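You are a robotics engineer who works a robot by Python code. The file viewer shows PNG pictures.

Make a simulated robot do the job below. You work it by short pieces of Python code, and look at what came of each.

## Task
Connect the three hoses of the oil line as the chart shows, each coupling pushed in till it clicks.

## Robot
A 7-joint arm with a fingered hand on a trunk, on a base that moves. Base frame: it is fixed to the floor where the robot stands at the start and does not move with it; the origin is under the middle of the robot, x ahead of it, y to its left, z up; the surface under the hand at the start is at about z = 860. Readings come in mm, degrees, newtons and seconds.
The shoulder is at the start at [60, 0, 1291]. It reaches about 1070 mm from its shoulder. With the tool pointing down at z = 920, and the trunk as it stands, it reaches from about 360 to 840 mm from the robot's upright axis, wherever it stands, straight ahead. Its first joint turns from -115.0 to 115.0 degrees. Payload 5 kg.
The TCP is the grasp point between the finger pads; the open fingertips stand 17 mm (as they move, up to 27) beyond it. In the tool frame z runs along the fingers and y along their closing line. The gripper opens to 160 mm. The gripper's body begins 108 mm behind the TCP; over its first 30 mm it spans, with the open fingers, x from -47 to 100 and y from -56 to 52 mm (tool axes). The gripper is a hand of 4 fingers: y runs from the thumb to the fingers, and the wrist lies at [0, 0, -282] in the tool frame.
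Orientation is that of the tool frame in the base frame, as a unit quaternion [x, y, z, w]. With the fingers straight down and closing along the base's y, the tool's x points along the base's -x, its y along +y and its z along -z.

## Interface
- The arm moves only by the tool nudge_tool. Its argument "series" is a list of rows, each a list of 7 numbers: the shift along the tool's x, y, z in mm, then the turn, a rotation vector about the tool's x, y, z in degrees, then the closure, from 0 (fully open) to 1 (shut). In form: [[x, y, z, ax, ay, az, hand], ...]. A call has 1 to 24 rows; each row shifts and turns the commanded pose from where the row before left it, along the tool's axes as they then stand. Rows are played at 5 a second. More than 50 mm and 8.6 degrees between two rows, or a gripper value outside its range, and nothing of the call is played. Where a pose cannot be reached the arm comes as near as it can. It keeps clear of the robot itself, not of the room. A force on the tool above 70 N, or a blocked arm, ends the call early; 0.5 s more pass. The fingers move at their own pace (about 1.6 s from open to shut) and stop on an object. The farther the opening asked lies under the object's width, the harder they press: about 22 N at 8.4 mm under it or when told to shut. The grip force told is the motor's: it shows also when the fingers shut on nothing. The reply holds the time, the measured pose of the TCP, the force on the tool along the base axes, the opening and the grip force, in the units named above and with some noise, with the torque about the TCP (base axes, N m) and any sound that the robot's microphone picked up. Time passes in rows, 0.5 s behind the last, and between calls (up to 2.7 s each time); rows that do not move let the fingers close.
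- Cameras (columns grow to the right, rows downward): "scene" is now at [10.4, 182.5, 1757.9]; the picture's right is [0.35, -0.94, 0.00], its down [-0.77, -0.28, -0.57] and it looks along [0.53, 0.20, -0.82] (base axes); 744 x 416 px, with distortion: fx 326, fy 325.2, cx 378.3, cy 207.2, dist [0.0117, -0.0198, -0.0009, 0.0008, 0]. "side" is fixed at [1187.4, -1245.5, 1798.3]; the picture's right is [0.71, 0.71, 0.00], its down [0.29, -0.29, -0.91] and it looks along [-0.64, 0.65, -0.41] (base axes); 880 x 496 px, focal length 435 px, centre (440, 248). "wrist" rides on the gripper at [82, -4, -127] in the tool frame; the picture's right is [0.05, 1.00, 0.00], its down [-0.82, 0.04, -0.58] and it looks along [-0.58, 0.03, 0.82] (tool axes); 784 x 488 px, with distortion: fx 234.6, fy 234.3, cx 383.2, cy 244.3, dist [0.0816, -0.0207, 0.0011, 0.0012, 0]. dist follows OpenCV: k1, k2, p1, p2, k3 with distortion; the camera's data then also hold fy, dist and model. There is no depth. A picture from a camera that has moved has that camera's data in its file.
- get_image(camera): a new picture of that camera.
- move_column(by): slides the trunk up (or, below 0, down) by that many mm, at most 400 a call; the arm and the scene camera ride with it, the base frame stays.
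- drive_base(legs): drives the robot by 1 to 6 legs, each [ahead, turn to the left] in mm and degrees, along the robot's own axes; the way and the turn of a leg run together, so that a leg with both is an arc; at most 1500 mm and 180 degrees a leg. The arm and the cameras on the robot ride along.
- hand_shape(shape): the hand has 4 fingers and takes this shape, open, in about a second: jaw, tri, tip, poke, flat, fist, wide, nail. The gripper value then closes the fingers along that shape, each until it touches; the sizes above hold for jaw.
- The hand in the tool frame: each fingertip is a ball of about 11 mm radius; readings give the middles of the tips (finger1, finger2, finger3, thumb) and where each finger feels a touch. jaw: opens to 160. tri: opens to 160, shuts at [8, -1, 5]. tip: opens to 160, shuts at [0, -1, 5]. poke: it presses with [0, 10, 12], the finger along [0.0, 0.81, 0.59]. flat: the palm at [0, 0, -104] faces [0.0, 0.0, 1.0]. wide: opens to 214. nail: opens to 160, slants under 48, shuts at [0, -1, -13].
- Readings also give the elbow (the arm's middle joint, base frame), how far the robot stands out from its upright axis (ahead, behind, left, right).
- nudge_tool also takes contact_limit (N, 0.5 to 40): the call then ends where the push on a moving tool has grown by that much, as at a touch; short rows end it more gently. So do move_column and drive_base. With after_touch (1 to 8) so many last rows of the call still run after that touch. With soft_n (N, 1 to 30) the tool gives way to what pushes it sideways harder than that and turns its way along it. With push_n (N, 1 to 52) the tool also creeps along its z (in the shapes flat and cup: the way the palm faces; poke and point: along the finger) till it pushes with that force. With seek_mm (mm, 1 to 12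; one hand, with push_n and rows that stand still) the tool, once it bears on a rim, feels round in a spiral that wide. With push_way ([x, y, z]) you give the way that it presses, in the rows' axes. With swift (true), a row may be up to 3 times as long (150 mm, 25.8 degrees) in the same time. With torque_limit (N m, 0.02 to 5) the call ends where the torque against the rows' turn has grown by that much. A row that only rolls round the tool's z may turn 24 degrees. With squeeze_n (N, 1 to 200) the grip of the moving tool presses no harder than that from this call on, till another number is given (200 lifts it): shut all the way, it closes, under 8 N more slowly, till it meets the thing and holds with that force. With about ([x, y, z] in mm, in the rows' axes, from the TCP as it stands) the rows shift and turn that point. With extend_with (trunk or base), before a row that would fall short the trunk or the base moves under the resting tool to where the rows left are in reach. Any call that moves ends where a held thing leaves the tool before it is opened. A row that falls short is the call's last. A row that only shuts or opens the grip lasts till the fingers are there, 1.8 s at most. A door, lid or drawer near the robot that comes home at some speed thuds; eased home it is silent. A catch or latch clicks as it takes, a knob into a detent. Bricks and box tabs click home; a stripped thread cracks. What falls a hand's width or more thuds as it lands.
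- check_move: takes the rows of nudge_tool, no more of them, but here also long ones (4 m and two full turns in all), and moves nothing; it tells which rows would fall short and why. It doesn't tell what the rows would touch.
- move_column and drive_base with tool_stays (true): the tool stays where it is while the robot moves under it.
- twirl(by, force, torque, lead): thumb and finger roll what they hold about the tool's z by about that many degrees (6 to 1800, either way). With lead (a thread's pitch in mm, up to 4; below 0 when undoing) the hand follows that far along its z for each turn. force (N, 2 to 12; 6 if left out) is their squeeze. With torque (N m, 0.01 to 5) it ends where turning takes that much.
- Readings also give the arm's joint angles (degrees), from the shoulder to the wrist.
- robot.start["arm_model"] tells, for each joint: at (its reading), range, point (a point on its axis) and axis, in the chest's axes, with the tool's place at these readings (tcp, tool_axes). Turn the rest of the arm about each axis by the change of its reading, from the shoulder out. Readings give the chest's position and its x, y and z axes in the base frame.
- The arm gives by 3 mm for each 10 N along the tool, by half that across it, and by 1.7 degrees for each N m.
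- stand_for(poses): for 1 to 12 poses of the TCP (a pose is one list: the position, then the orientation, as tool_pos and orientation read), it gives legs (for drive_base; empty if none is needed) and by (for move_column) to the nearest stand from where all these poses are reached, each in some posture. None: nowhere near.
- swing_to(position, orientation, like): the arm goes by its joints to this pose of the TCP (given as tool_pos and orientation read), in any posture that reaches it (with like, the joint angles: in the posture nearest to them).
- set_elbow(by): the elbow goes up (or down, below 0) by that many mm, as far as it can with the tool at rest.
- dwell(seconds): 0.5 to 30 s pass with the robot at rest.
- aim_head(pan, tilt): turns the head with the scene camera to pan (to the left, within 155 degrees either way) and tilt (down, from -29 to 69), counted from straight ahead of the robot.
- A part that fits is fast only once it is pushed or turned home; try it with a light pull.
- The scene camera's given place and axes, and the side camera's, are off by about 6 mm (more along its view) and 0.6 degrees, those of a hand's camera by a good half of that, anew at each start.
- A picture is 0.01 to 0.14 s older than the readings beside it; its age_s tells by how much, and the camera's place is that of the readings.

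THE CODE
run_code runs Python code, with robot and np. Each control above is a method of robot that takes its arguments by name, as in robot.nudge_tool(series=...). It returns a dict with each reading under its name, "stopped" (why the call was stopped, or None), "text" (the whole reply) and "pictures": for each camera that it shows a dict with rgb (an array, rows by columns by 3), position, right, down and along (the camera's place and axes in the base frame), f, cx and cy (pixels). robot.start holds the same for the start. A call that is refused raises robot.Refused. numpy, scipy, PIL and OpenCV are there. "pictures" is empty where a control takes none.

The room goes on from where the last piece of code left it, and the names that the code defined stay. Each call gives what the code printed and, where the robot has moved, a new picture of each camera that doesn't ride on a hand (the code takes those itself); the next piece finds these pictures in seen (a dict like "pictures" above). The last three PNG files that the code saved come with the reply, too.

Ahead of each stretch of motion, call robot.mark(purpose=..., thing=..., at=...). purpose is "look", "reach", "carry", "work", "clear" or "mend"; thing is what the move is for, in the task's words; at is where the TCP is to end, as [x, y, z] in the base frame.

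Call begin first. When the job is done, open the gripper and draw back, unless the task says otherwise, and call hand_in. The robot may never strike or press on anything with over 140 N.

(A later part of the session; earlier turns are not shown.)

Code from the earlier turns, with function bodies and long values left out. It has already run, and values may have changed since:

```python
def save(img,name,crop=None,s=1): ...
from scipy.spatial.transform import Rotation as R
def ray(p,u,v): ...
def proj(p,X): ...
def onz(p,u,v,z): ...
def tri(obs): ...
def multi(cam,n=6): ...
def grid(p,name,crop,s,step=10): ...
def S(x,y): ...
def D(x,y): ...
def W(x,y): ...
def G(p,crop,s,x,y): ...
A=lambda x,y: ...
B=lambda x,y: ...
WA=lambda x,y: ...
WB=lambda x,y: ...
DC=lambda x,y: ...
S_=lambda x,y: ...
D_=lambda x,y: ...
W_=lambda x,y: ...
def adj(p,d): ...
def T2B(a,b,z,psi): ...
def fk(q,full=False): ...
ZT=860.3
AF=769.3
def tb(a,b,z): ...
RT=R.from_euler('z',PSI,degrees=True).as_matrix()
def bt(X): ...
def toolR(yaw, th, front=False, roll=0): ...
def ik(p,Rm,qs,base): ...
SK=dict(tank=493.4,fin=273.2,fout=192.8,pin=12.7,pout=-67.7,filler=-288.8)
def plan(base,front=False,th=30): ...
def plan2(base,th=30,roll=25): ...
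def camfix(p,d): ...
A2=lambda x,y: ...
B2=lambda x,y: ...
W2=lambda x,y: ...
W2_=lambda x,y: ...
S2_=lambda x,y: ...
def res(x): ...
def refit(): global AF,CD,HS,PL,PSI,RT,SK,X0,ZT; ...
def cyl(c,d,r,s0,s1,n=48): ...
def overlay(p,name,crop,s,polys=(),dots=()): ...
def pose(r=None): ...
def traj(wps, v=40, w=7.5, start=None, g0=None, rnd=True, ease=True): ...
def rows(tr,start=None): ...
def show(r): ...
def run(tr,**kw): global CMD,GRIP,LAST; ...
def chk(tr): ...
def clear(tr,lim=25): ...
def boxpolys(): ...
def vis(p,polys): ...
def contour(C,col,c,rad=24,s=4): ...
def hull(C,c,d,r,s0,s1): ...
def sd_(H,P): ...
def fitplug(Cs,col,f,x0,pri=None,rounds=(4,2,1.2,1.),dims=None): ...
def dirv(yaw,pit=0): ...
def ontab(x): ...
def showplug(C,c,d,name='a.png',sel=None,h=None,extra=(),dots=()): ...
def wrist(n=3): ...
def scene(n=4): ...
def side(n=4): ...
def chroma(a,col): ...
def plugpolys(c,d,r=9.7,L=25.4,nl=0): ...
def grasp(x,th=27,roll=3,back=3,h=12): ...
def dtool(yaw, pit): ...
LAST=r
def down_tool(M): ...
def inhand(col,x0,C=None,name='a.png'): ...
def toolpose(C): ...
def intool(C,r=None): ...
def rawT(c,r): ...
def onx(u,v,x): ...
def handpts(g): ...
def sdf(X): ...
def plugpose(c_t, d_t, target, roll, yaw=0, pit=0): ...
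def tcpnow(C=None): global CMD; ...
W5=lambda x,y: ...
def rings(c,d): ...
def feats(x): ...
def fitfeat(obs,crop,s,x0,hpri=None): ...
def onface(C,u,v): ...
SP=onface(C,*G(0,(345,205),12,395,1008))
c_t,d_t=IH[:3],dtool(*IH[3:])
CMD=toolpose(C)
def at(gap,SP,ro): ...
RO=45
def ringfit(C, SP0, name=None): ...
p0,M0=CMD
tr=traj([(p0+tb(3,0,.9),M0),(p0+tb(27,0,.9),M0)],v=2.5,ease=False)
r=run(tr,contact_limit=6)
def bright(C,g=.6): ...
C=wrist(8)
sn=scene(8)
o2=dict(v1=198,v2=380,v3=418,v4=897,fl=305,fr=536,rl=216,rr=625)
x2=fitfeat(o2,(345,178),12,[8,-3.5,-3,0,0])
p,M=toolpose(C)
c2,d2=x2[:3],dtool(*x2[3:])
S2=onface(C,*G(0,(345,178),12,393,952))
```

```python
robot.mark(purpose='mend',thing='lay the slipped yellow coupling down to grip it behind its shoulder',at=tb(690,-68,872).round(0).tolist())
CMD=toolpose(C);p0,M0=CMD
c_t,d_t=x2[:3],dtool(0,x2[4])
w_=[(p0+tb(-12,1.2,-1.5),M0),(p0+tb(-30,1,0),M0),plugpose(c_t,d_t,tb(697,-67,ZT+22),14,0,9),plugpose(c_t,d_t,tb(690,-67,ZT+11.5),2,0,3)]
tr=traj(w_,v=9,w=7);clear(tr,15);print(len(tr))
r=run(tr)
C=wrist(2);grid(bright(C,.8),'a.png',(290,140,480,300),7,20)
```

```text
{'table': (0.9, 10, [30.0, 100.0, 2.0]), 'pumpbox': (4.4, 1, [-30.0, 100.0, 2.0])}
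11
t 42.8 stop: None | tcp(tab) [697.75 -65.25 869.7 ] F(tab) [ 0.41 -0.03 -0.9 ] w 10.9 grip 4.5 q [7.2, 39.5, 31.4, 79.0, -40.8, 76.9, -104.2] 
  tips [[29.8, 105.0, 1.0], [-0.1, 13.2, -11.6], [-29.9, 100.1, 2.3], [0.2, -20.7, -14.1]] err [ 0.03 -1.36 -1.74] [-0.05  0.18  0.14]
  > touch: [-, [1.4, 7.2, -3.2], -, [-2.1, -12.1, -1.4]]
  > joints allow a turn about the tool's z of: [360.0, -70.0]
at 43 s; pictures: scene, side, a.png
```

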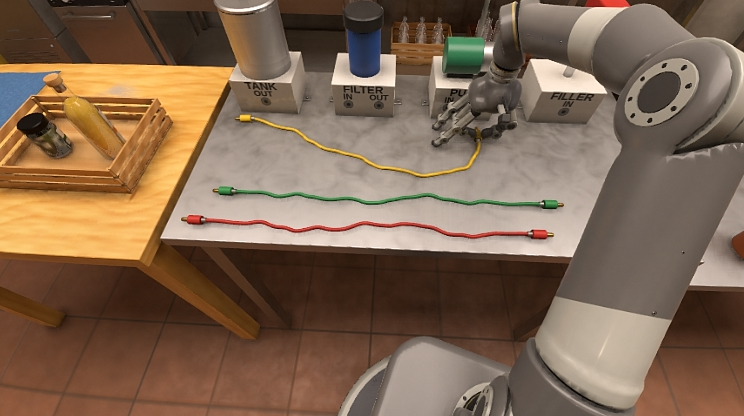

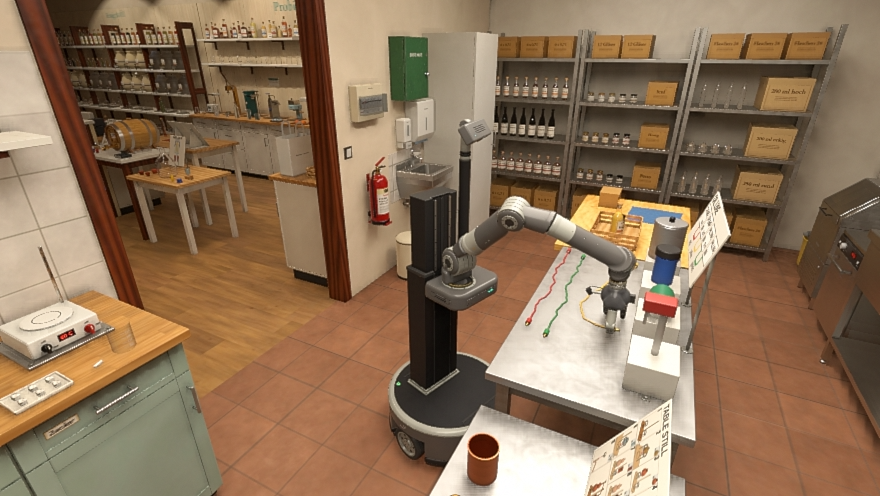

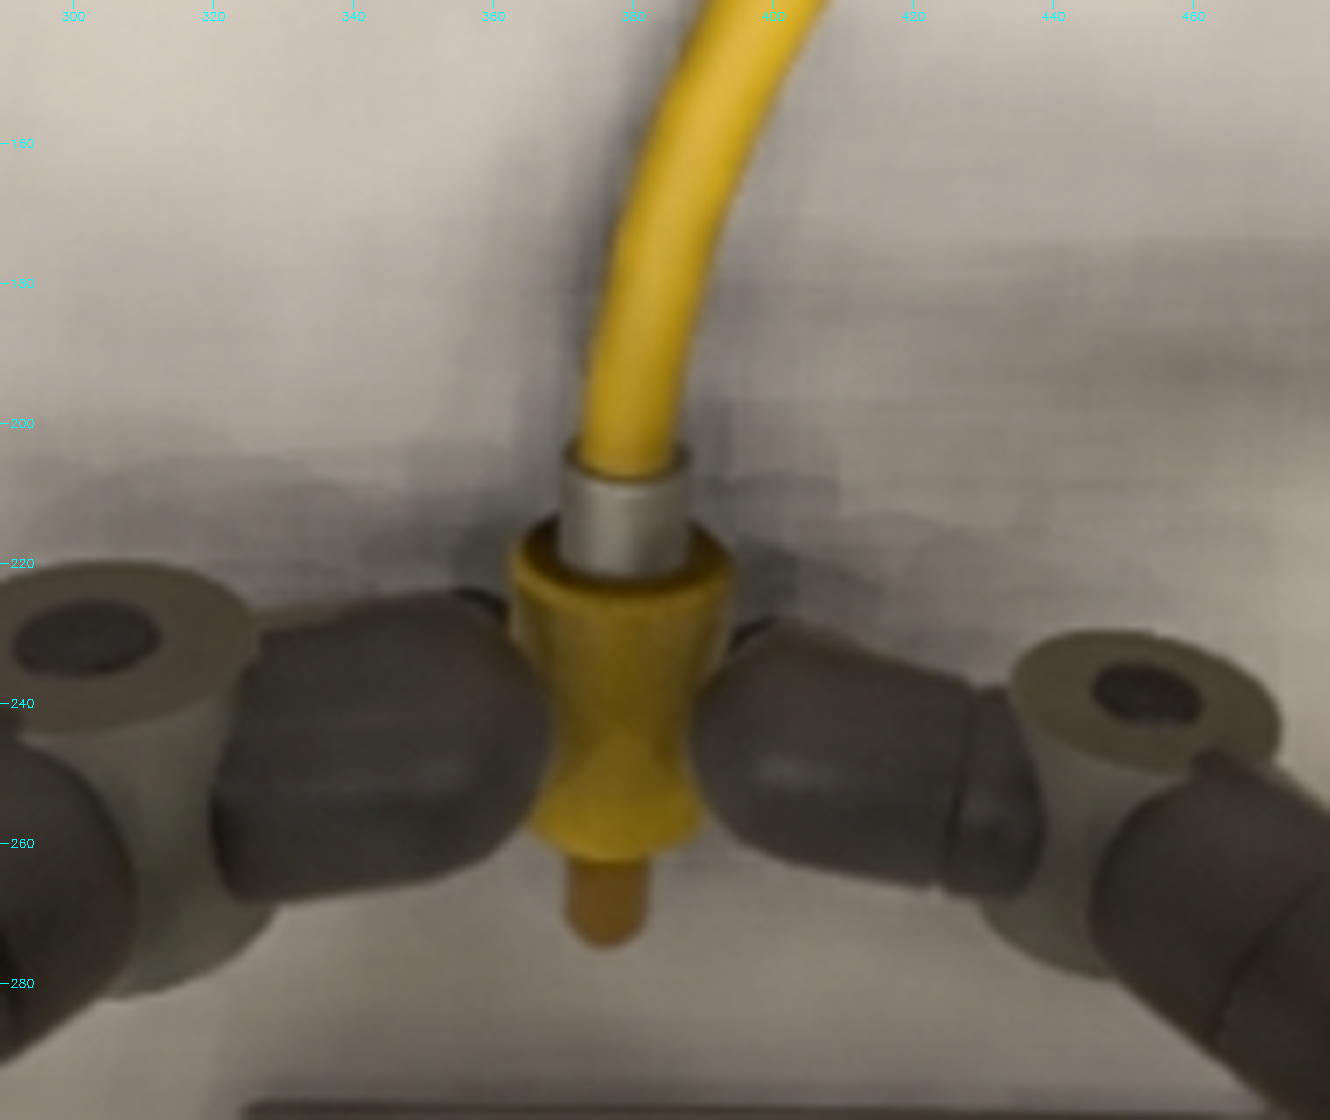

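```python
x,sel=fitplug([C],'y',ontab,[697,-68,0]);YR=x
PIN=np.array([0,-1.5,-13.3])
gp,gM=grasp(YR,13,1.5,23,14)
p0,M0=CMD
tr=[(p0,M0,.8)]+traj([(gp,gM,.8)],v=9,w=4,g0=.8);clear(tr,10)
r=run(tr)
C=wrist(2);x,sel=fitplug([C],'y',ontab,YR);YR=x;p,M=toolpose(C)
print([bt(p+M@np.array(t)) for t in r['fingertips']])
overlay(bright(C,.8),'a.png',(290,160,480,320),7,rings(*ontab(x)),[p+M@np.array(t) for t in r['fingertips']])
```

```text
fit [698.42 -69.21  -0.12] n [148] rms 0.66
{'table': (1.9, 4, [30.0, 125.0, -15.0])}
t 45.5 stop: None | tcp(tab) [676.74 -67.15 862.  ] F(tab) [ 0.26 -0.5   1.4 ] w 31.9 grip 0.1 q [13.8, 30.8, 34.3, 96.6, -34.3, 53.6, -94.7] 
  tips [[30.5, 121.2, -10.9], [-0.1, 26.5, -11.9], [-29.9, 125.0, -14.4], [0.7, -28.9, -13.7]] err [-1.68  0.18  0.78] [0.09 0.46 0.16]
  > touch: [[31.6, 120.9, -2.2], -, -, -]
  > joints allow a turn about the tool's z of: [360.0, -90.0]
fit [699.88 -72.1  -22.68] n [179] rms 0.32
[array([642.73,  54.76, 869.38]), array([672.73, -40.01, 874.28]), array([700.83,  58.29, 886.32]), array([671.77, -95.43, 874.19])]
at 45 s; pictures: scene, side, a.png
```

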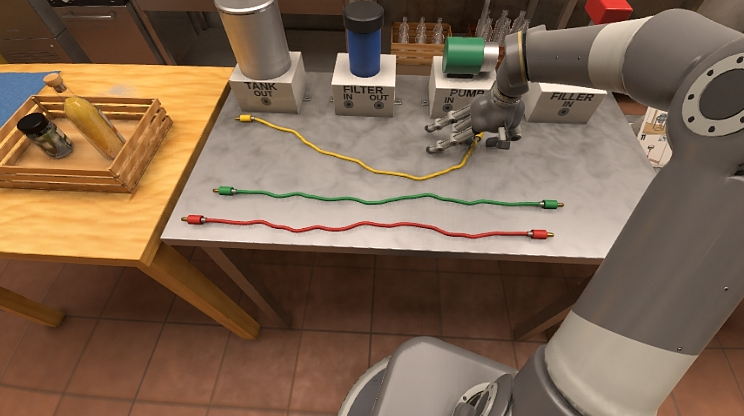

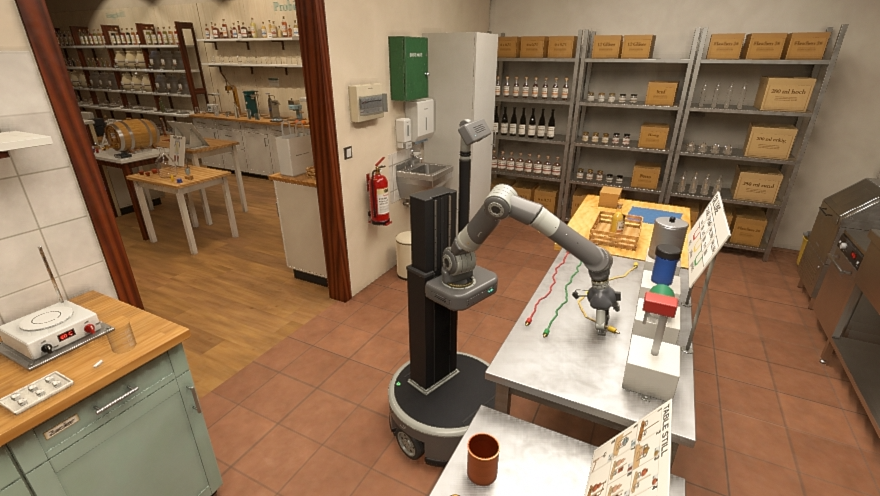

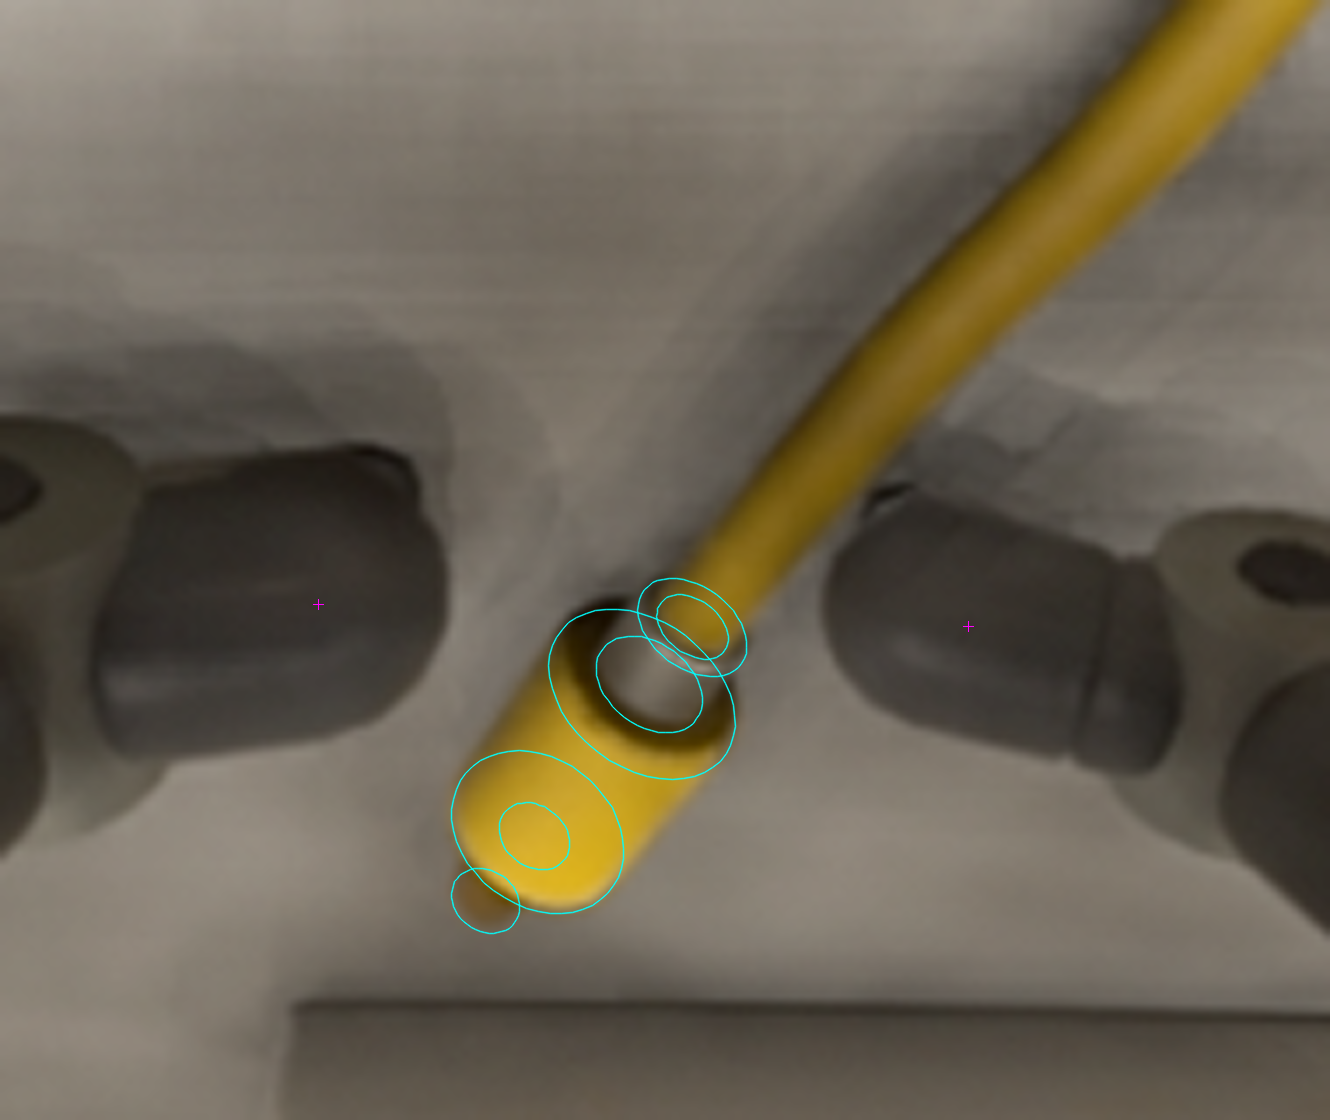

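```python
CMD=toolpose(C)
gp,gM=grasp(YR,11,1,21,12.3)
tr=traj([((CMD[0]+gp)/2+[0,0,3.5],toolR(-11,12,roll=1.5)),(gp+[0,0,1.5],gM)],v=6,w=7);clear(tr,12)
r=run(tr)
C=wrist(2);x,sel=fitplug([C],'y',ontab,YR);YR=x;p,M=toolpose(C)
print([bt(p+M@np.array(t)) for t in r['fingertips']]);print('plug in tool',M.T@(ontab(x)[0]-p),M.T@ontab(x)[1])
overlay(bright(C,.8),'a.png',(290,160,480,320),7,rings(*ontab(x)),[p+M@np.array(t) for t in r['fingertips']])
```

```text
{'table': (1.6, 4, [30.0, 125.0, -15.0]), 'pumpbox': (0.3, 4, [-30.0, 125.0, -15.0])}
t 47.0 stop: None | tcp(tab) [683.43 -61.75 861.1 ] F(tab) [-0.54 -0.04  2.3 ] w 31.7 grip 0.0 q [4.1, 31.3, 26.0, 92.9, -37.2, 58.1, -70.5] 
  tips [[29.4, 122.5, -14.6], [-0.1, 26.5, -11.9], [-29.9, 125.0, -14.4], [0.7, -28.9, -13.7]] err [-0.08  1.64  0.19] [ 0.04  0.25 -0.04]
  > touch: [[32.0, 123.6, -4.4], -, [-36.4, 137.2, -12.9], [8.4, -19.9, -2.4]]
  > joints allow a turn about the tool's z of: [350.0, -110.0]
fit [699.77 -71.82 -23.73] n [192] rms 0.35
[array([701.27,  62.36, 871.58]), array([691.46, -37.62, 872.95]), array([755.92,  42.04, 882.71]), array([669.06, -88.32, 873.65])]
plug in tool [-20.07  -1.91  -5.34] [-0.98 -0.02  0.19]
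at 47 s; pictures: scene, side, a.png
```

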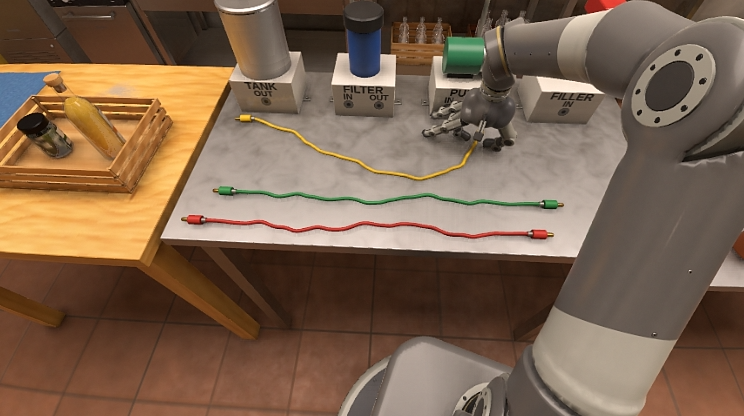

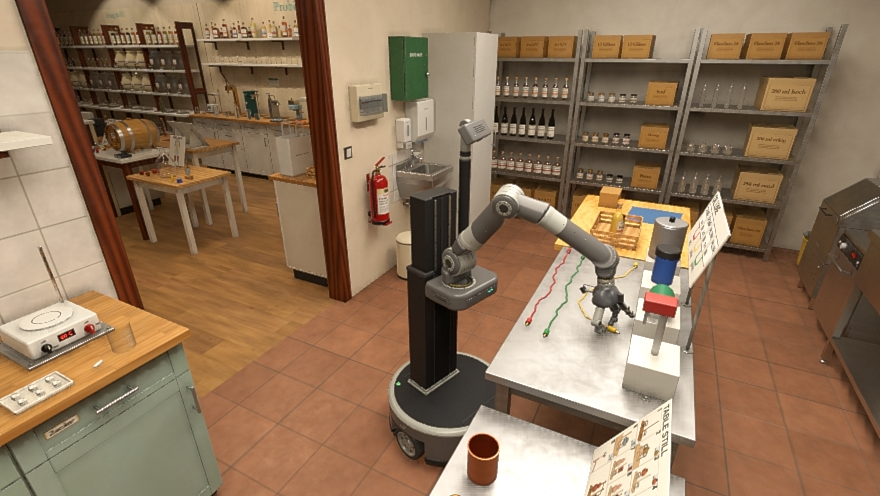

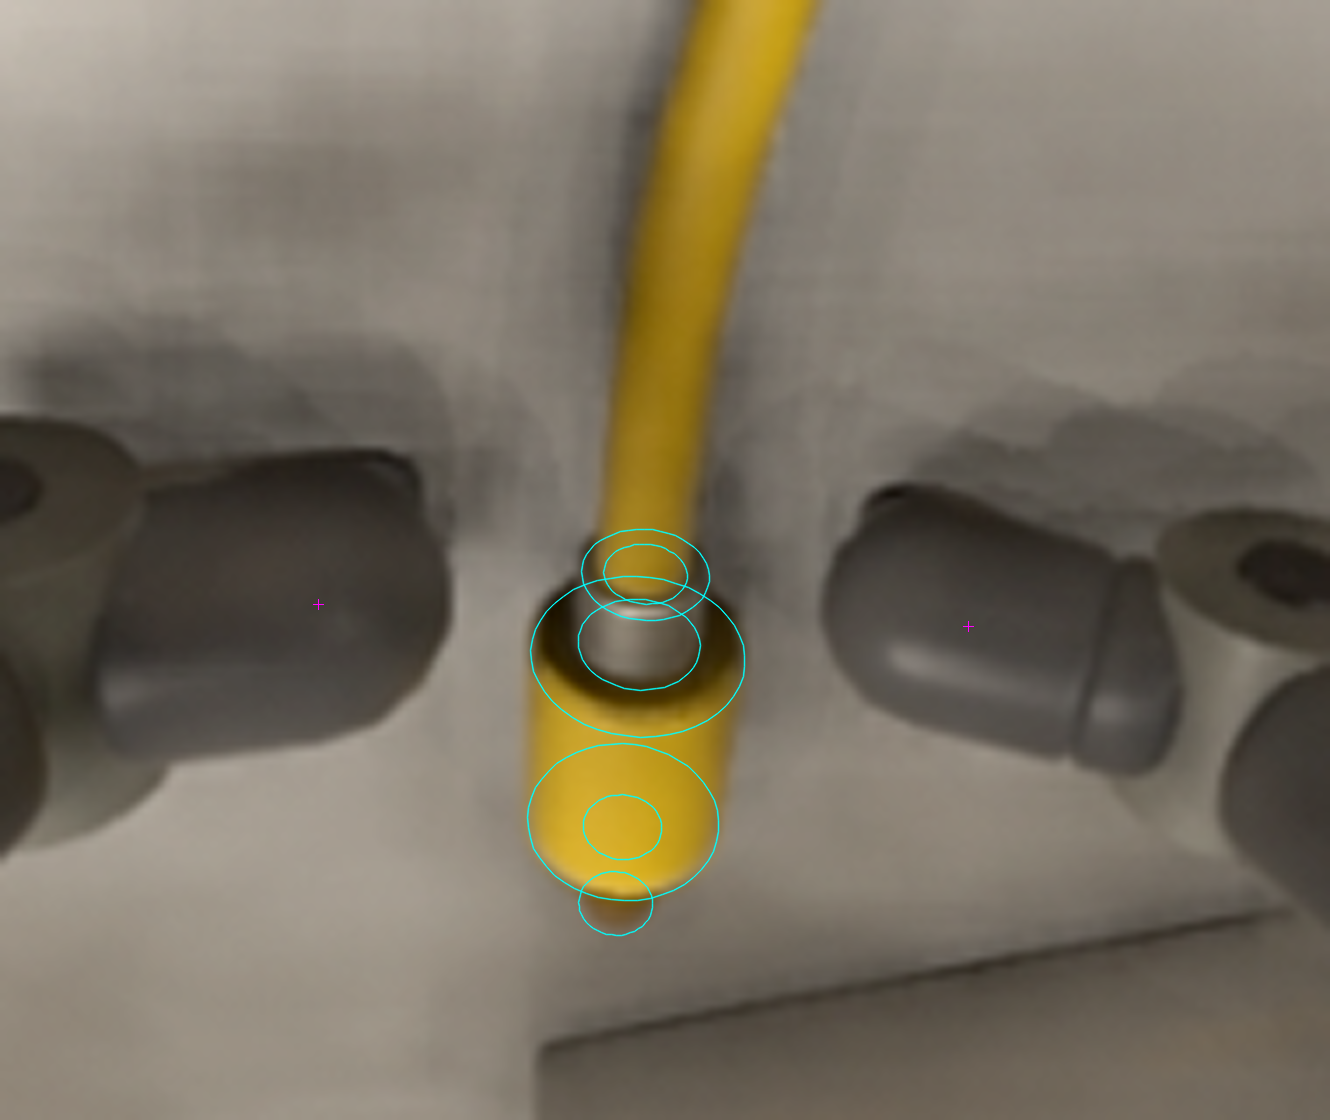

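```python
p,M=CMD
r=run([(p,M,1.0)]*3,squeeze_n=6,push_n=4,push_way=down_tool(M))
C=wrist(2);x,sel=fitplug([C],'y',ontab,YR);p,M=toolpose(C)
print([bt(p+M@np.array(t)) for t in r['fingertips']]);print('plug in tool',M.T@(ontab(x)[0]-p),M.T@ontab(x)[1])
grid(bright(C,.7),'a.png',(335,205,430,312),11,10)
```

```text
t 49.5 stop: None | tcp(tab) [685.56 -59.71 862.4 ] F(tab) [1.14 3.52 7.8 ] w 5.3 grip 6.3 q [5.0, 31.3, 26.8, 92.9, -35.9, 57.6, -71.2] 
  tips [[30.5, 116.2, -7.0], [-0.7, 10.7, -12.4], [-30.0, 103.6, 1.2], [-0.4, -17.6, -14.2]] err [2.06 3.68 1.49] [ 1.42  0.19 -0.02]
  > mean force: [0.06, 1.78, 4.77]
  > touch: [[31.8, 114.9, 1.4], [-8.2, 7.5, -11.1], -, [-8.3, -8.6, -7.5]]
  > joints allow a turn about the tool's z of: [350.0, -110.0]
fit [706.26 -69.97 -20.54] n [128] rms 0.44
[array([700.7 ,  61.14, 869.44]), array([687.26, -47.98, 876.22]), array([752.06,  25.91, 872.25]), array([675.75, -73.89, 876.75])]
plug in tool [-25.14  -2.53  -1.77] [-0.98  0.04  0.19]
at 49 s; pictures: scene, side, a.png
```

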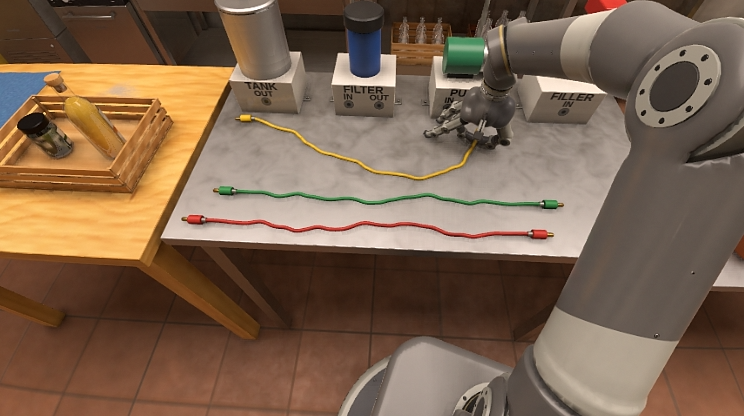

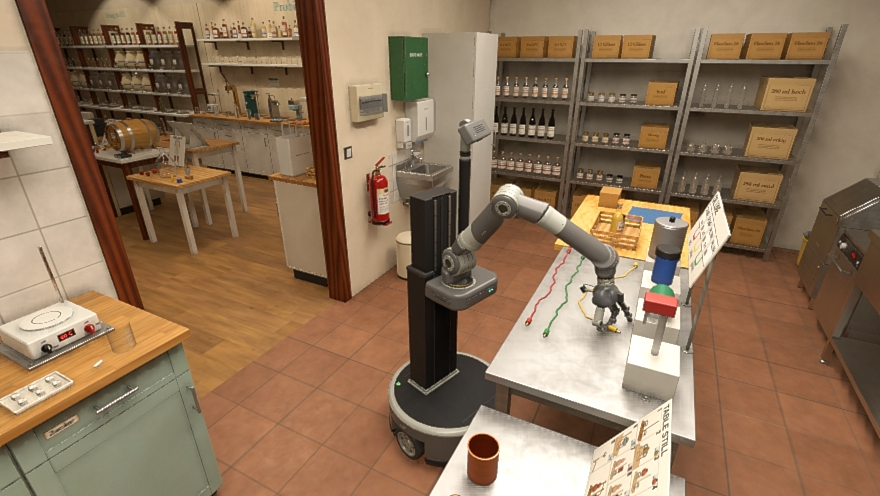

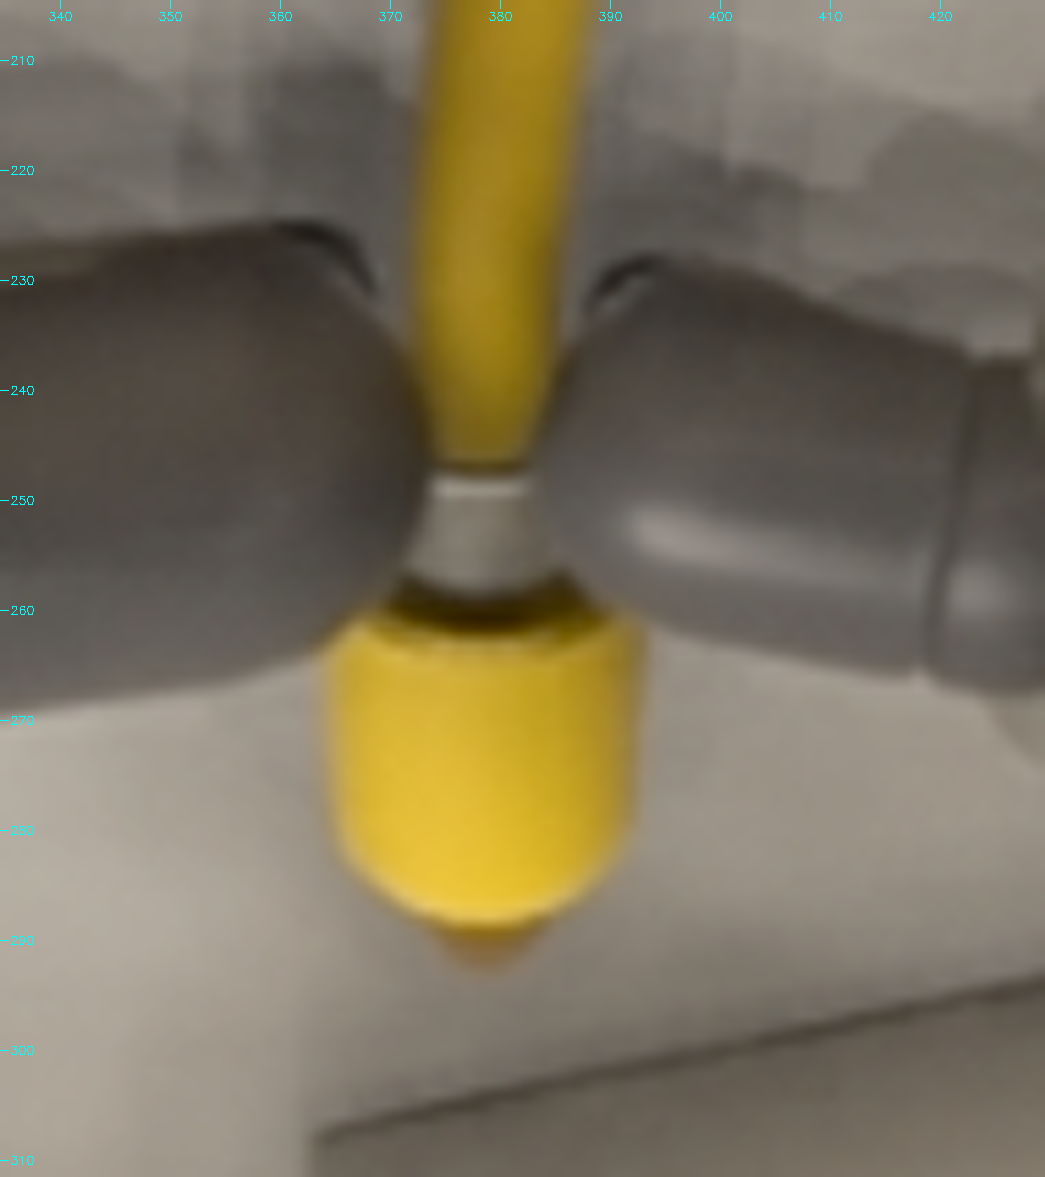

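```python
CR=(335,205,430,312)
o3=dict(v1=470,v2=597,v3=632,v4=925,v5=975,bl=330,br=640,nu=487)
x3=fitfeat(o3,CR,11,[-25,-3,-3,0,11])
robot.mark(purpose='carry',thing='right coupling of the yellow hose to PUMP OUT',at=tb(AF-36,SK['pout'],ZT+35).round(0).tolist())
CMD=toolpose(C);p0,M0=CMD
r=run(traj([(p0+tb(-4,0,24),R.from_rotvec(dirv(-22)*np.radians(6)).as_matrix()@M0)],v=8))
C=wrist(2);grid(bright(C,.7),'a.png',CR,11,10)
```

```text
in hand [-21.01  -2.59  -4.59   2.51  11.15] ahead of pinch 21.8, below 4.6 nipple [-47.47  -1.41   0.62] res [-1.8 -0.8  2.9 -0.4  0.2  1.3 -1.3 -0. ]
t 51.0 stop: None | tcp(tab) [680.18 -62.38 881.6 ] F(tab) [-0.73  0.66 -0.1 ] w 4.3 grip 3.1 q [9.9, 28.9, 29.8, 94.5, -30.3, 56.2, -75.0] 
  tips [[30.5, 112.1, -3.9], [0.5, 12.0, -12.0], [-29.9, 108.6, -3.0], [-0.4, -17.6, -14.2]] err [-0.68 -4.37 -5.88] [-1.68  0.18 -0.34]
  > touch: [-, [-7.8, 7.0, -9.4], -, [-8.4, -8.7, -8.3]]
  > joints allow a turn about the tool's z of: [360.0, -110.0]
at 51 s; pictures: scene, side, a.png
```

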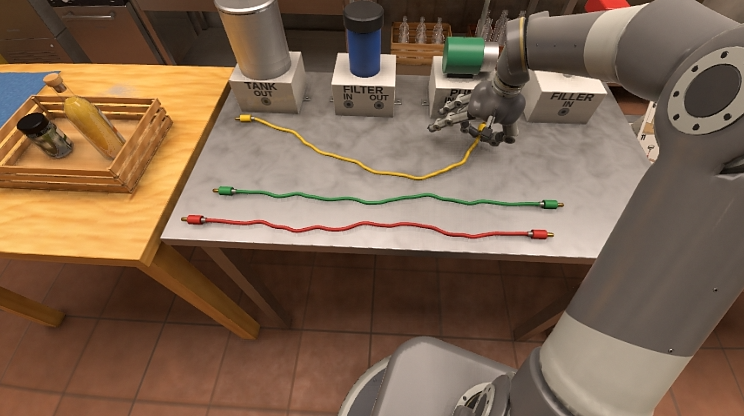

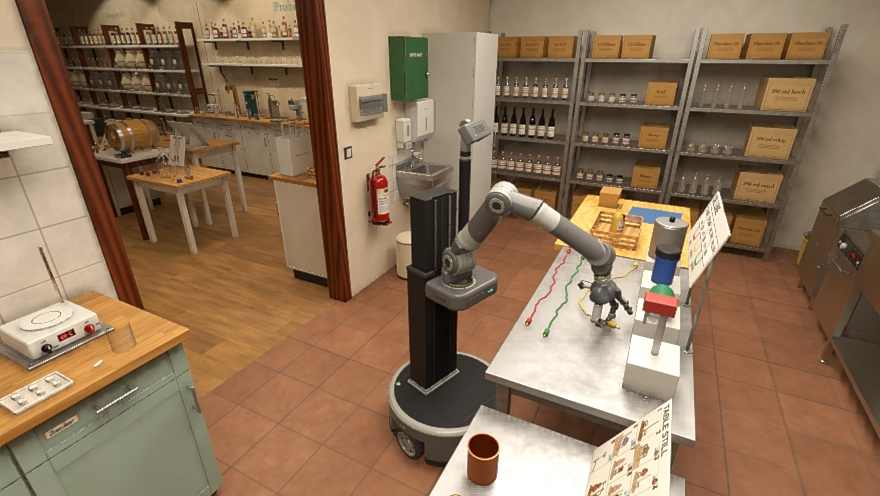

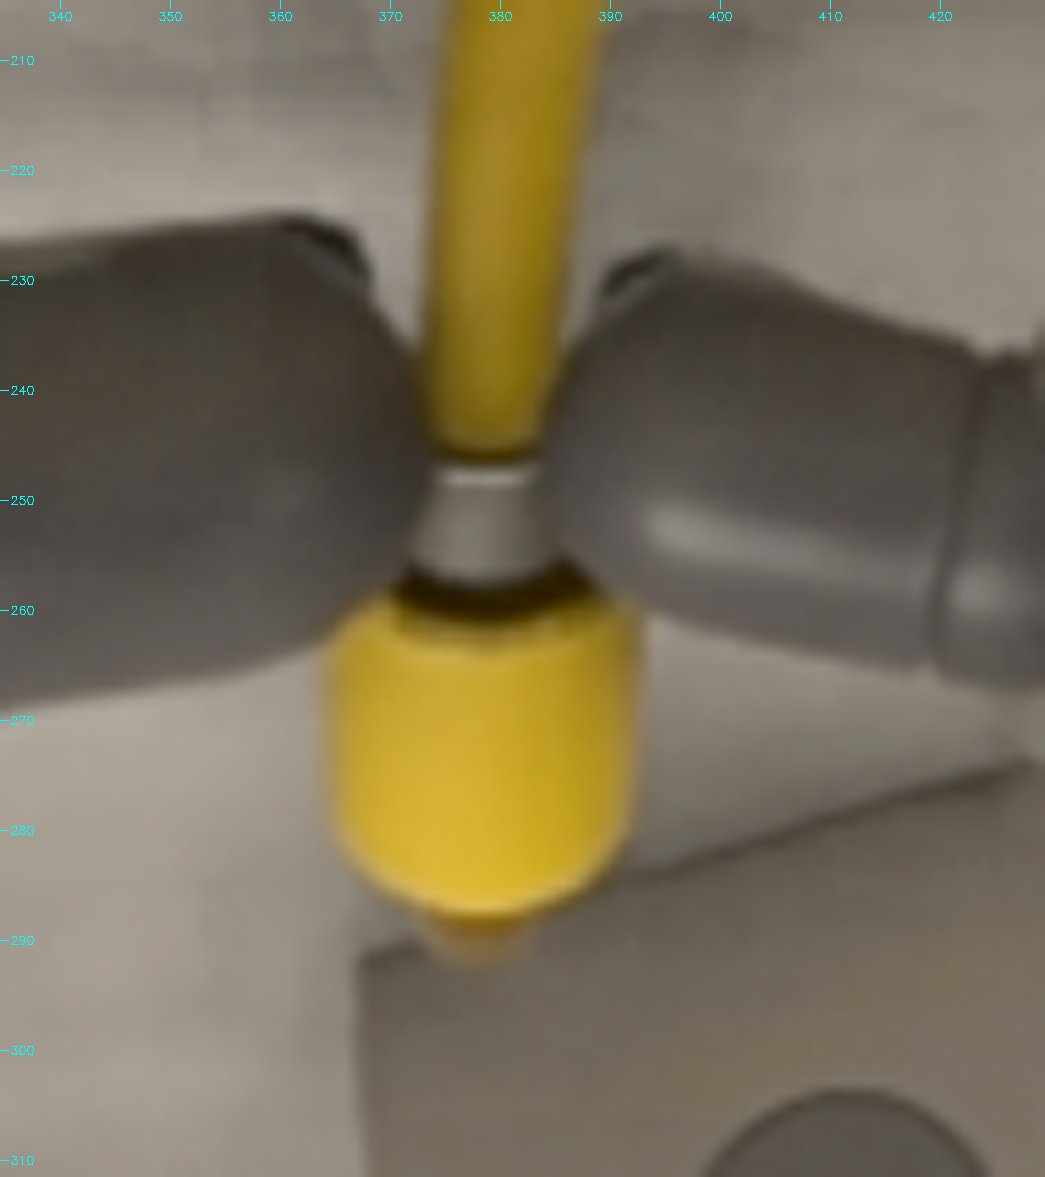

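```python
IH=np.array([-21,-2.6,-4.6,1,11.]);c_t,d_t=IH[:3],dtool(*IH[3:])
CMD=toolpose(C);SP=np.array([AF,-70.1,898.7])
for ro in(38,42,45):
    print(ro,end=' ');clear([at(-17,SP,ro)+(1,)],15)
RO=43
tr=traj([plugpose(c_t,d_t,tb(706,-70,ZT+40),25,-8),at(14,SP,RO)],v=12,w=7);clear(tr,12)
r=run(tr,squeeze_n=14)
C=wrist(3);grid(bright(C,.7),'a.png',(335,205,430,322),10,10)
```

```text
38 {'table': (12.4, 0, [0.0, -44.0, -25.0]), 'pumpbox': (-7.9, 0, [-30.0, 100.0, 2.0])}
42 {'table': (9.5, 0, [0.0, -44.0, -25.0]), 'pumpbox': (-3.0, 0, [-30.0, 100.0, 2.0])}
45 {'table': (7.4, 0, [0.0, -44.0, -25.0]), 'pumpbox': (0.9, 0, [-30.0, 100.0, 2.0])}
{'table': (8.8, 7, [0.0, -44.0, -25.0]), 'pumpbox': (11.3, 0, [-30.0, 100.0, 2.0])}
t 53.1 stop: None | tcp(tab) [702.42 -63.5  893.9 ] F(tab) [ 0.16  0.16 -0.6 ] w 0.7 grip 6.2 q [34.5, 50.8, 51.0, 80.8, -11.9, 71.9, -123.4] 
  tips [[29.2, 94.5, 5.0], [0.7, 10.2, -10.7], [-29.8, 94.2, 4.5], [0.3, -15.3, -14.2]] err [ 0.33 -1.37 -0.57] [0.12 0.04 0.25]
  > touch: [-, [-8.1, 7.0, -10.1], -, [-9.2, -8.4, -7.2]]
  > joints allow a turn about the tool's z of: [360.0, -70.0]
at 53 s; pictures: scene, side, a.png
```

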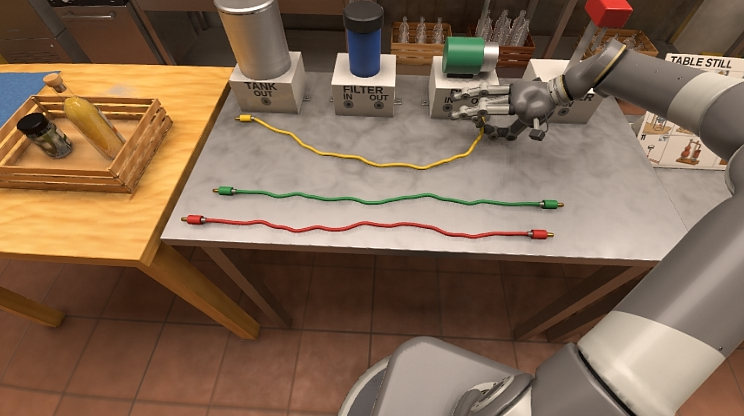

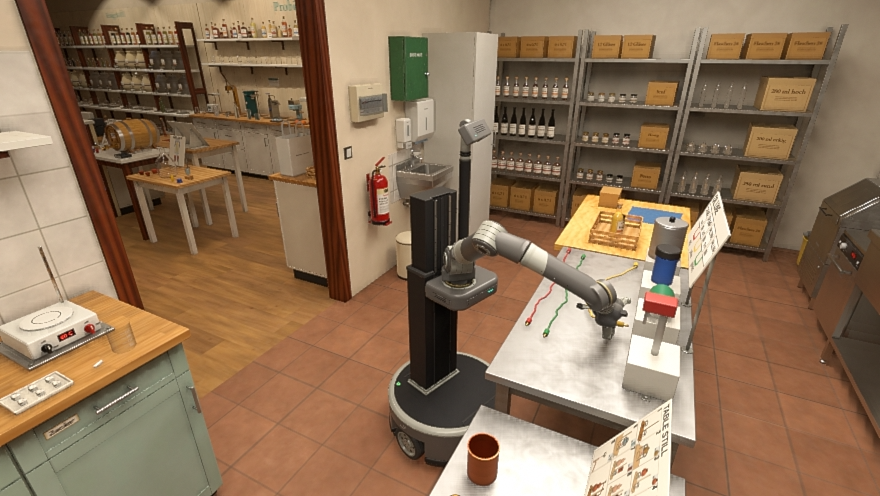

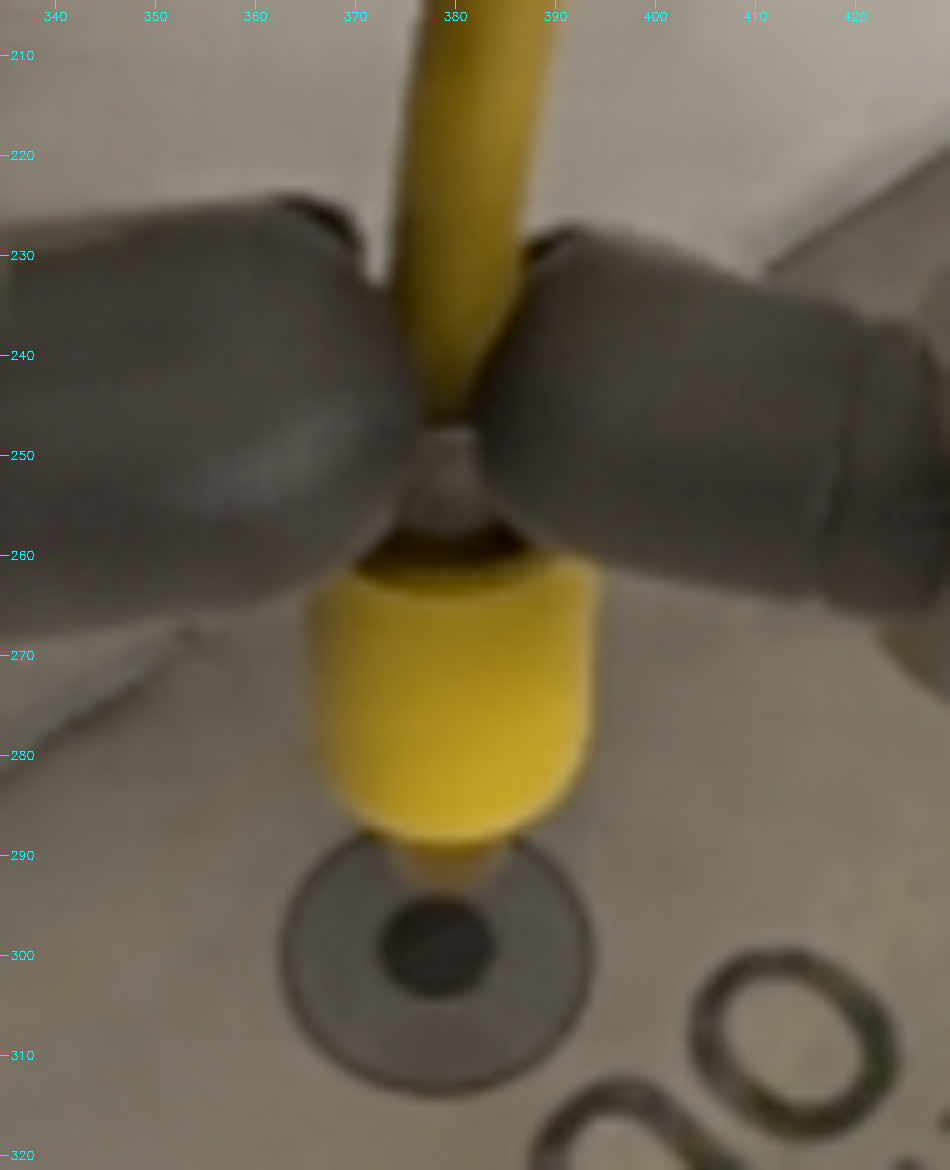

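```python
CR=(335,205,430,322)
o4=dict(v1=422,v2=540,v3=578,v4=843,v5=897,bl=312,br=590,nu=448)
LAST_=LAST
x4=fitfeat(o4,CR,10,IH,(4.8,.7))
S1,rad=ringfit(C,onface(C,*G(0,CR,10,437,948)))
def sock(C,S1,rad):
    o=bt(C['position']);return o+(S1-o)*(13.0/rad)
print(sock(C,S1,rad))
p,M=toolpose(C);c_t,d_t=x4[:3],dtool(*x4[3:]);print('nipple',bt(p+M@(c_t+27*d_t)),bt(M@d_t),'cmd nipple',bt(CMD[0]+CMD[1]@(c_t+27*d_t)))
DEFL=1.22
for ro in(45,48,51):
    print(ro,end=' ');clear([at(-17,SP,ro)+(1,)],15)
overlay(bright(C,.7),'a.png',CR,10,[cyl(tb(*S1),RT[:,0],rr,0,0)[0] for rr in(13,4.7)]+rings(p+M@c_t,M@d_t))
sn=scene(8);overlay(bright(sn,.8),'b.png',(450,95,520,160),16,rings(p+M@c_t,M@d_t))
```

```text
in hand [-21.97  -1.55  -3.81   1.25   9.63] ahead of pinch 23.6, below 4.8 nipple [-48.58  -0.96   0.71] res [-1.1 -0.4  1.5  0.1 -0.1  1.  -1.  -0.  -0.1]
ring [-68.92 899.42  12.91] inliers 51
[767.89 -68.46 898.94]
nipple [750.71 -68.83 900.03] [ 1.   -0.01  0.02] cmd nipple [749.89 -69.29 899.52]
45 {'table': (7.6, 0, [0.0, -44.0, -25.0]), 'pumpbox': (-5.7, 0, [-30.0, 94.0, 6.0])}
48 {'table': (5.4, 0, [0.0, -44.0, -25.0]), 'pumpbox': (-2.2, 0, [-30.0, 94.0, 6.0])}
51 {'table': (3.3, 0, [0.0, -44.0, -25.0]), 'pumpbox': (1.3, 0, [-30.0, 94.0, 6.0])}
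at 53 s; pictures: a.png, b.png
```

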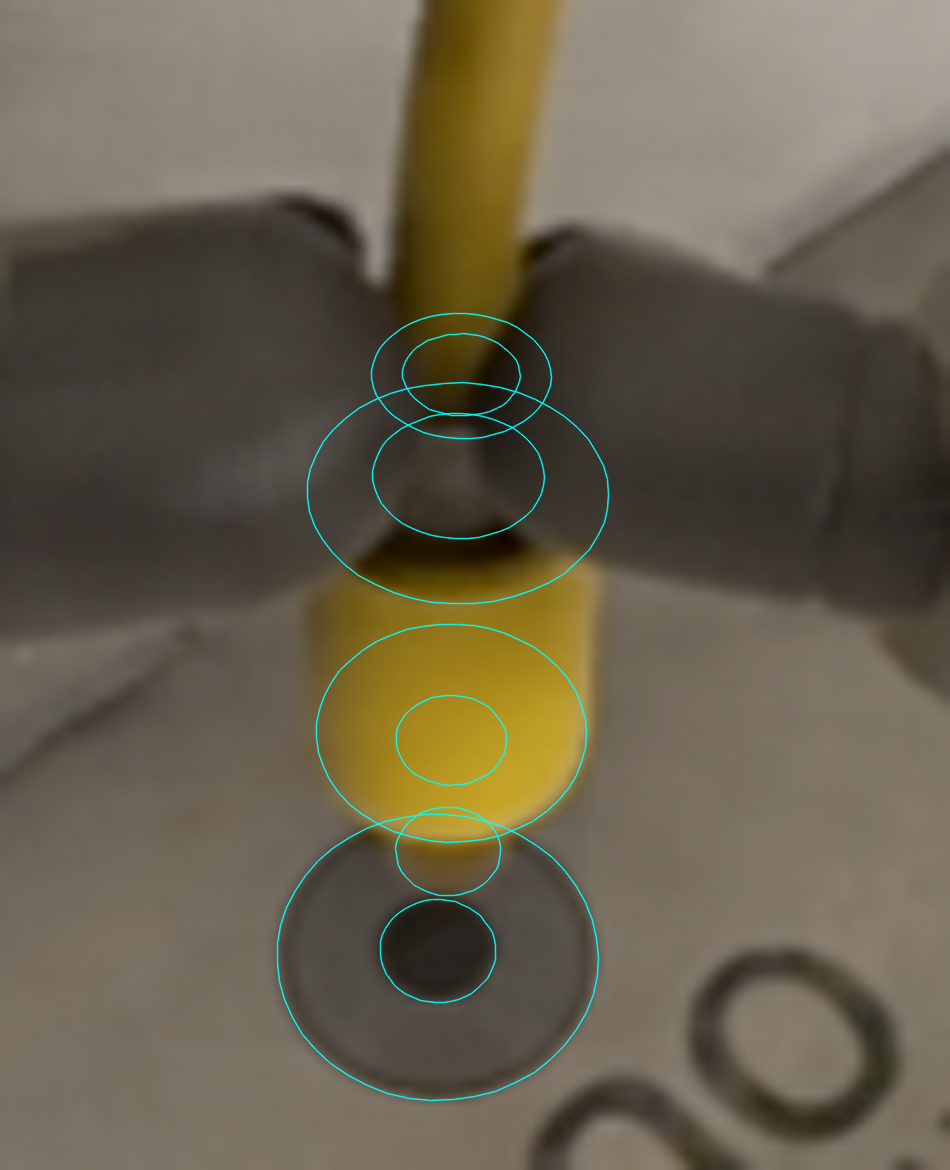

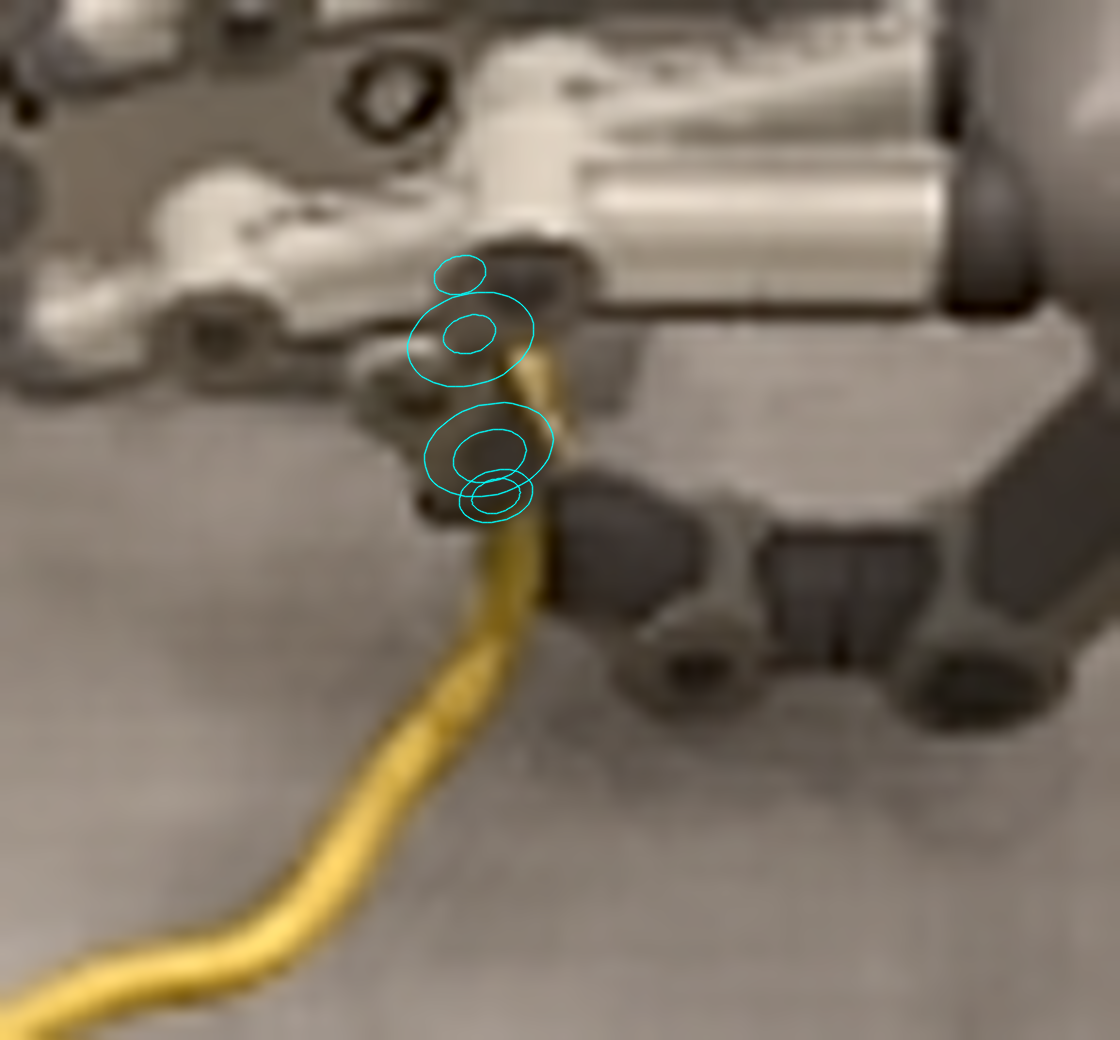

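```python
RO=51
CMD=toolpose(C);SS=sock(C,S1,rad)
def at(gap,SP,ro): return plugpose(c_t,d_t,tb(SP[0]-31-gap,*SP[1:]),ro)
robot.mark(purpose='work',thing='push the yellow coupling into PUMP OUT',at=at(-17,SS,RO)[0].round(0).tolist())
r=run(traj([at(4,SS,RO)],v=4,w=3))
C=wrist(3);grid(bright(C,.7),'a.png',CR,10,10)
S1,rad=ringfit(C,SS);SS=sock(C,S1,rad);p,M=toolpose(C);print(SS,'nipple',bt(p+M@(c_t+27*d_t)),bt(M@d_t))
overlay(bright(C,.7),'b.png',CR,10,[cyl(tb(*S1),RT[:,0],rr,0,0)[0] for rr in(13,4.7)]+rings(p+M@c_t,M@d_t))
```

```text
t 54.4 stop: None | tcp(tab) [710.25 -62.05 894.2 ] F(tab) [ 0.35 -0.22  0.  ] w 0.7 grip 6.6 q [34.8, 56.4, 52.3, 76.0, -10.7, 77.1, -126.6] 
  tips [[29.6, 93.7, 4.1], [0.7, 10.2, -10.7], [-30.2, 94.5, 4.4], [0.3, -15.3, -14.2]] err [-1.65 -0.63 -1.63] [-0.08 -0.28 -0.16]
  > touch: [-, [-8.5, 6.8, -10.3], -, [-9.8, -8.0, -6.8]]
  > joints allow a turn about the tool's z of: [360.0, -70.0]
ring [-70.36 898.11  12.88] inliers 46
[768.19 -69.65 897.54] nipple [759.56 -69.29 897.71] [ 1. -0.  0.]
at 54 s; pictures: scene, side, a.png, b.png
```

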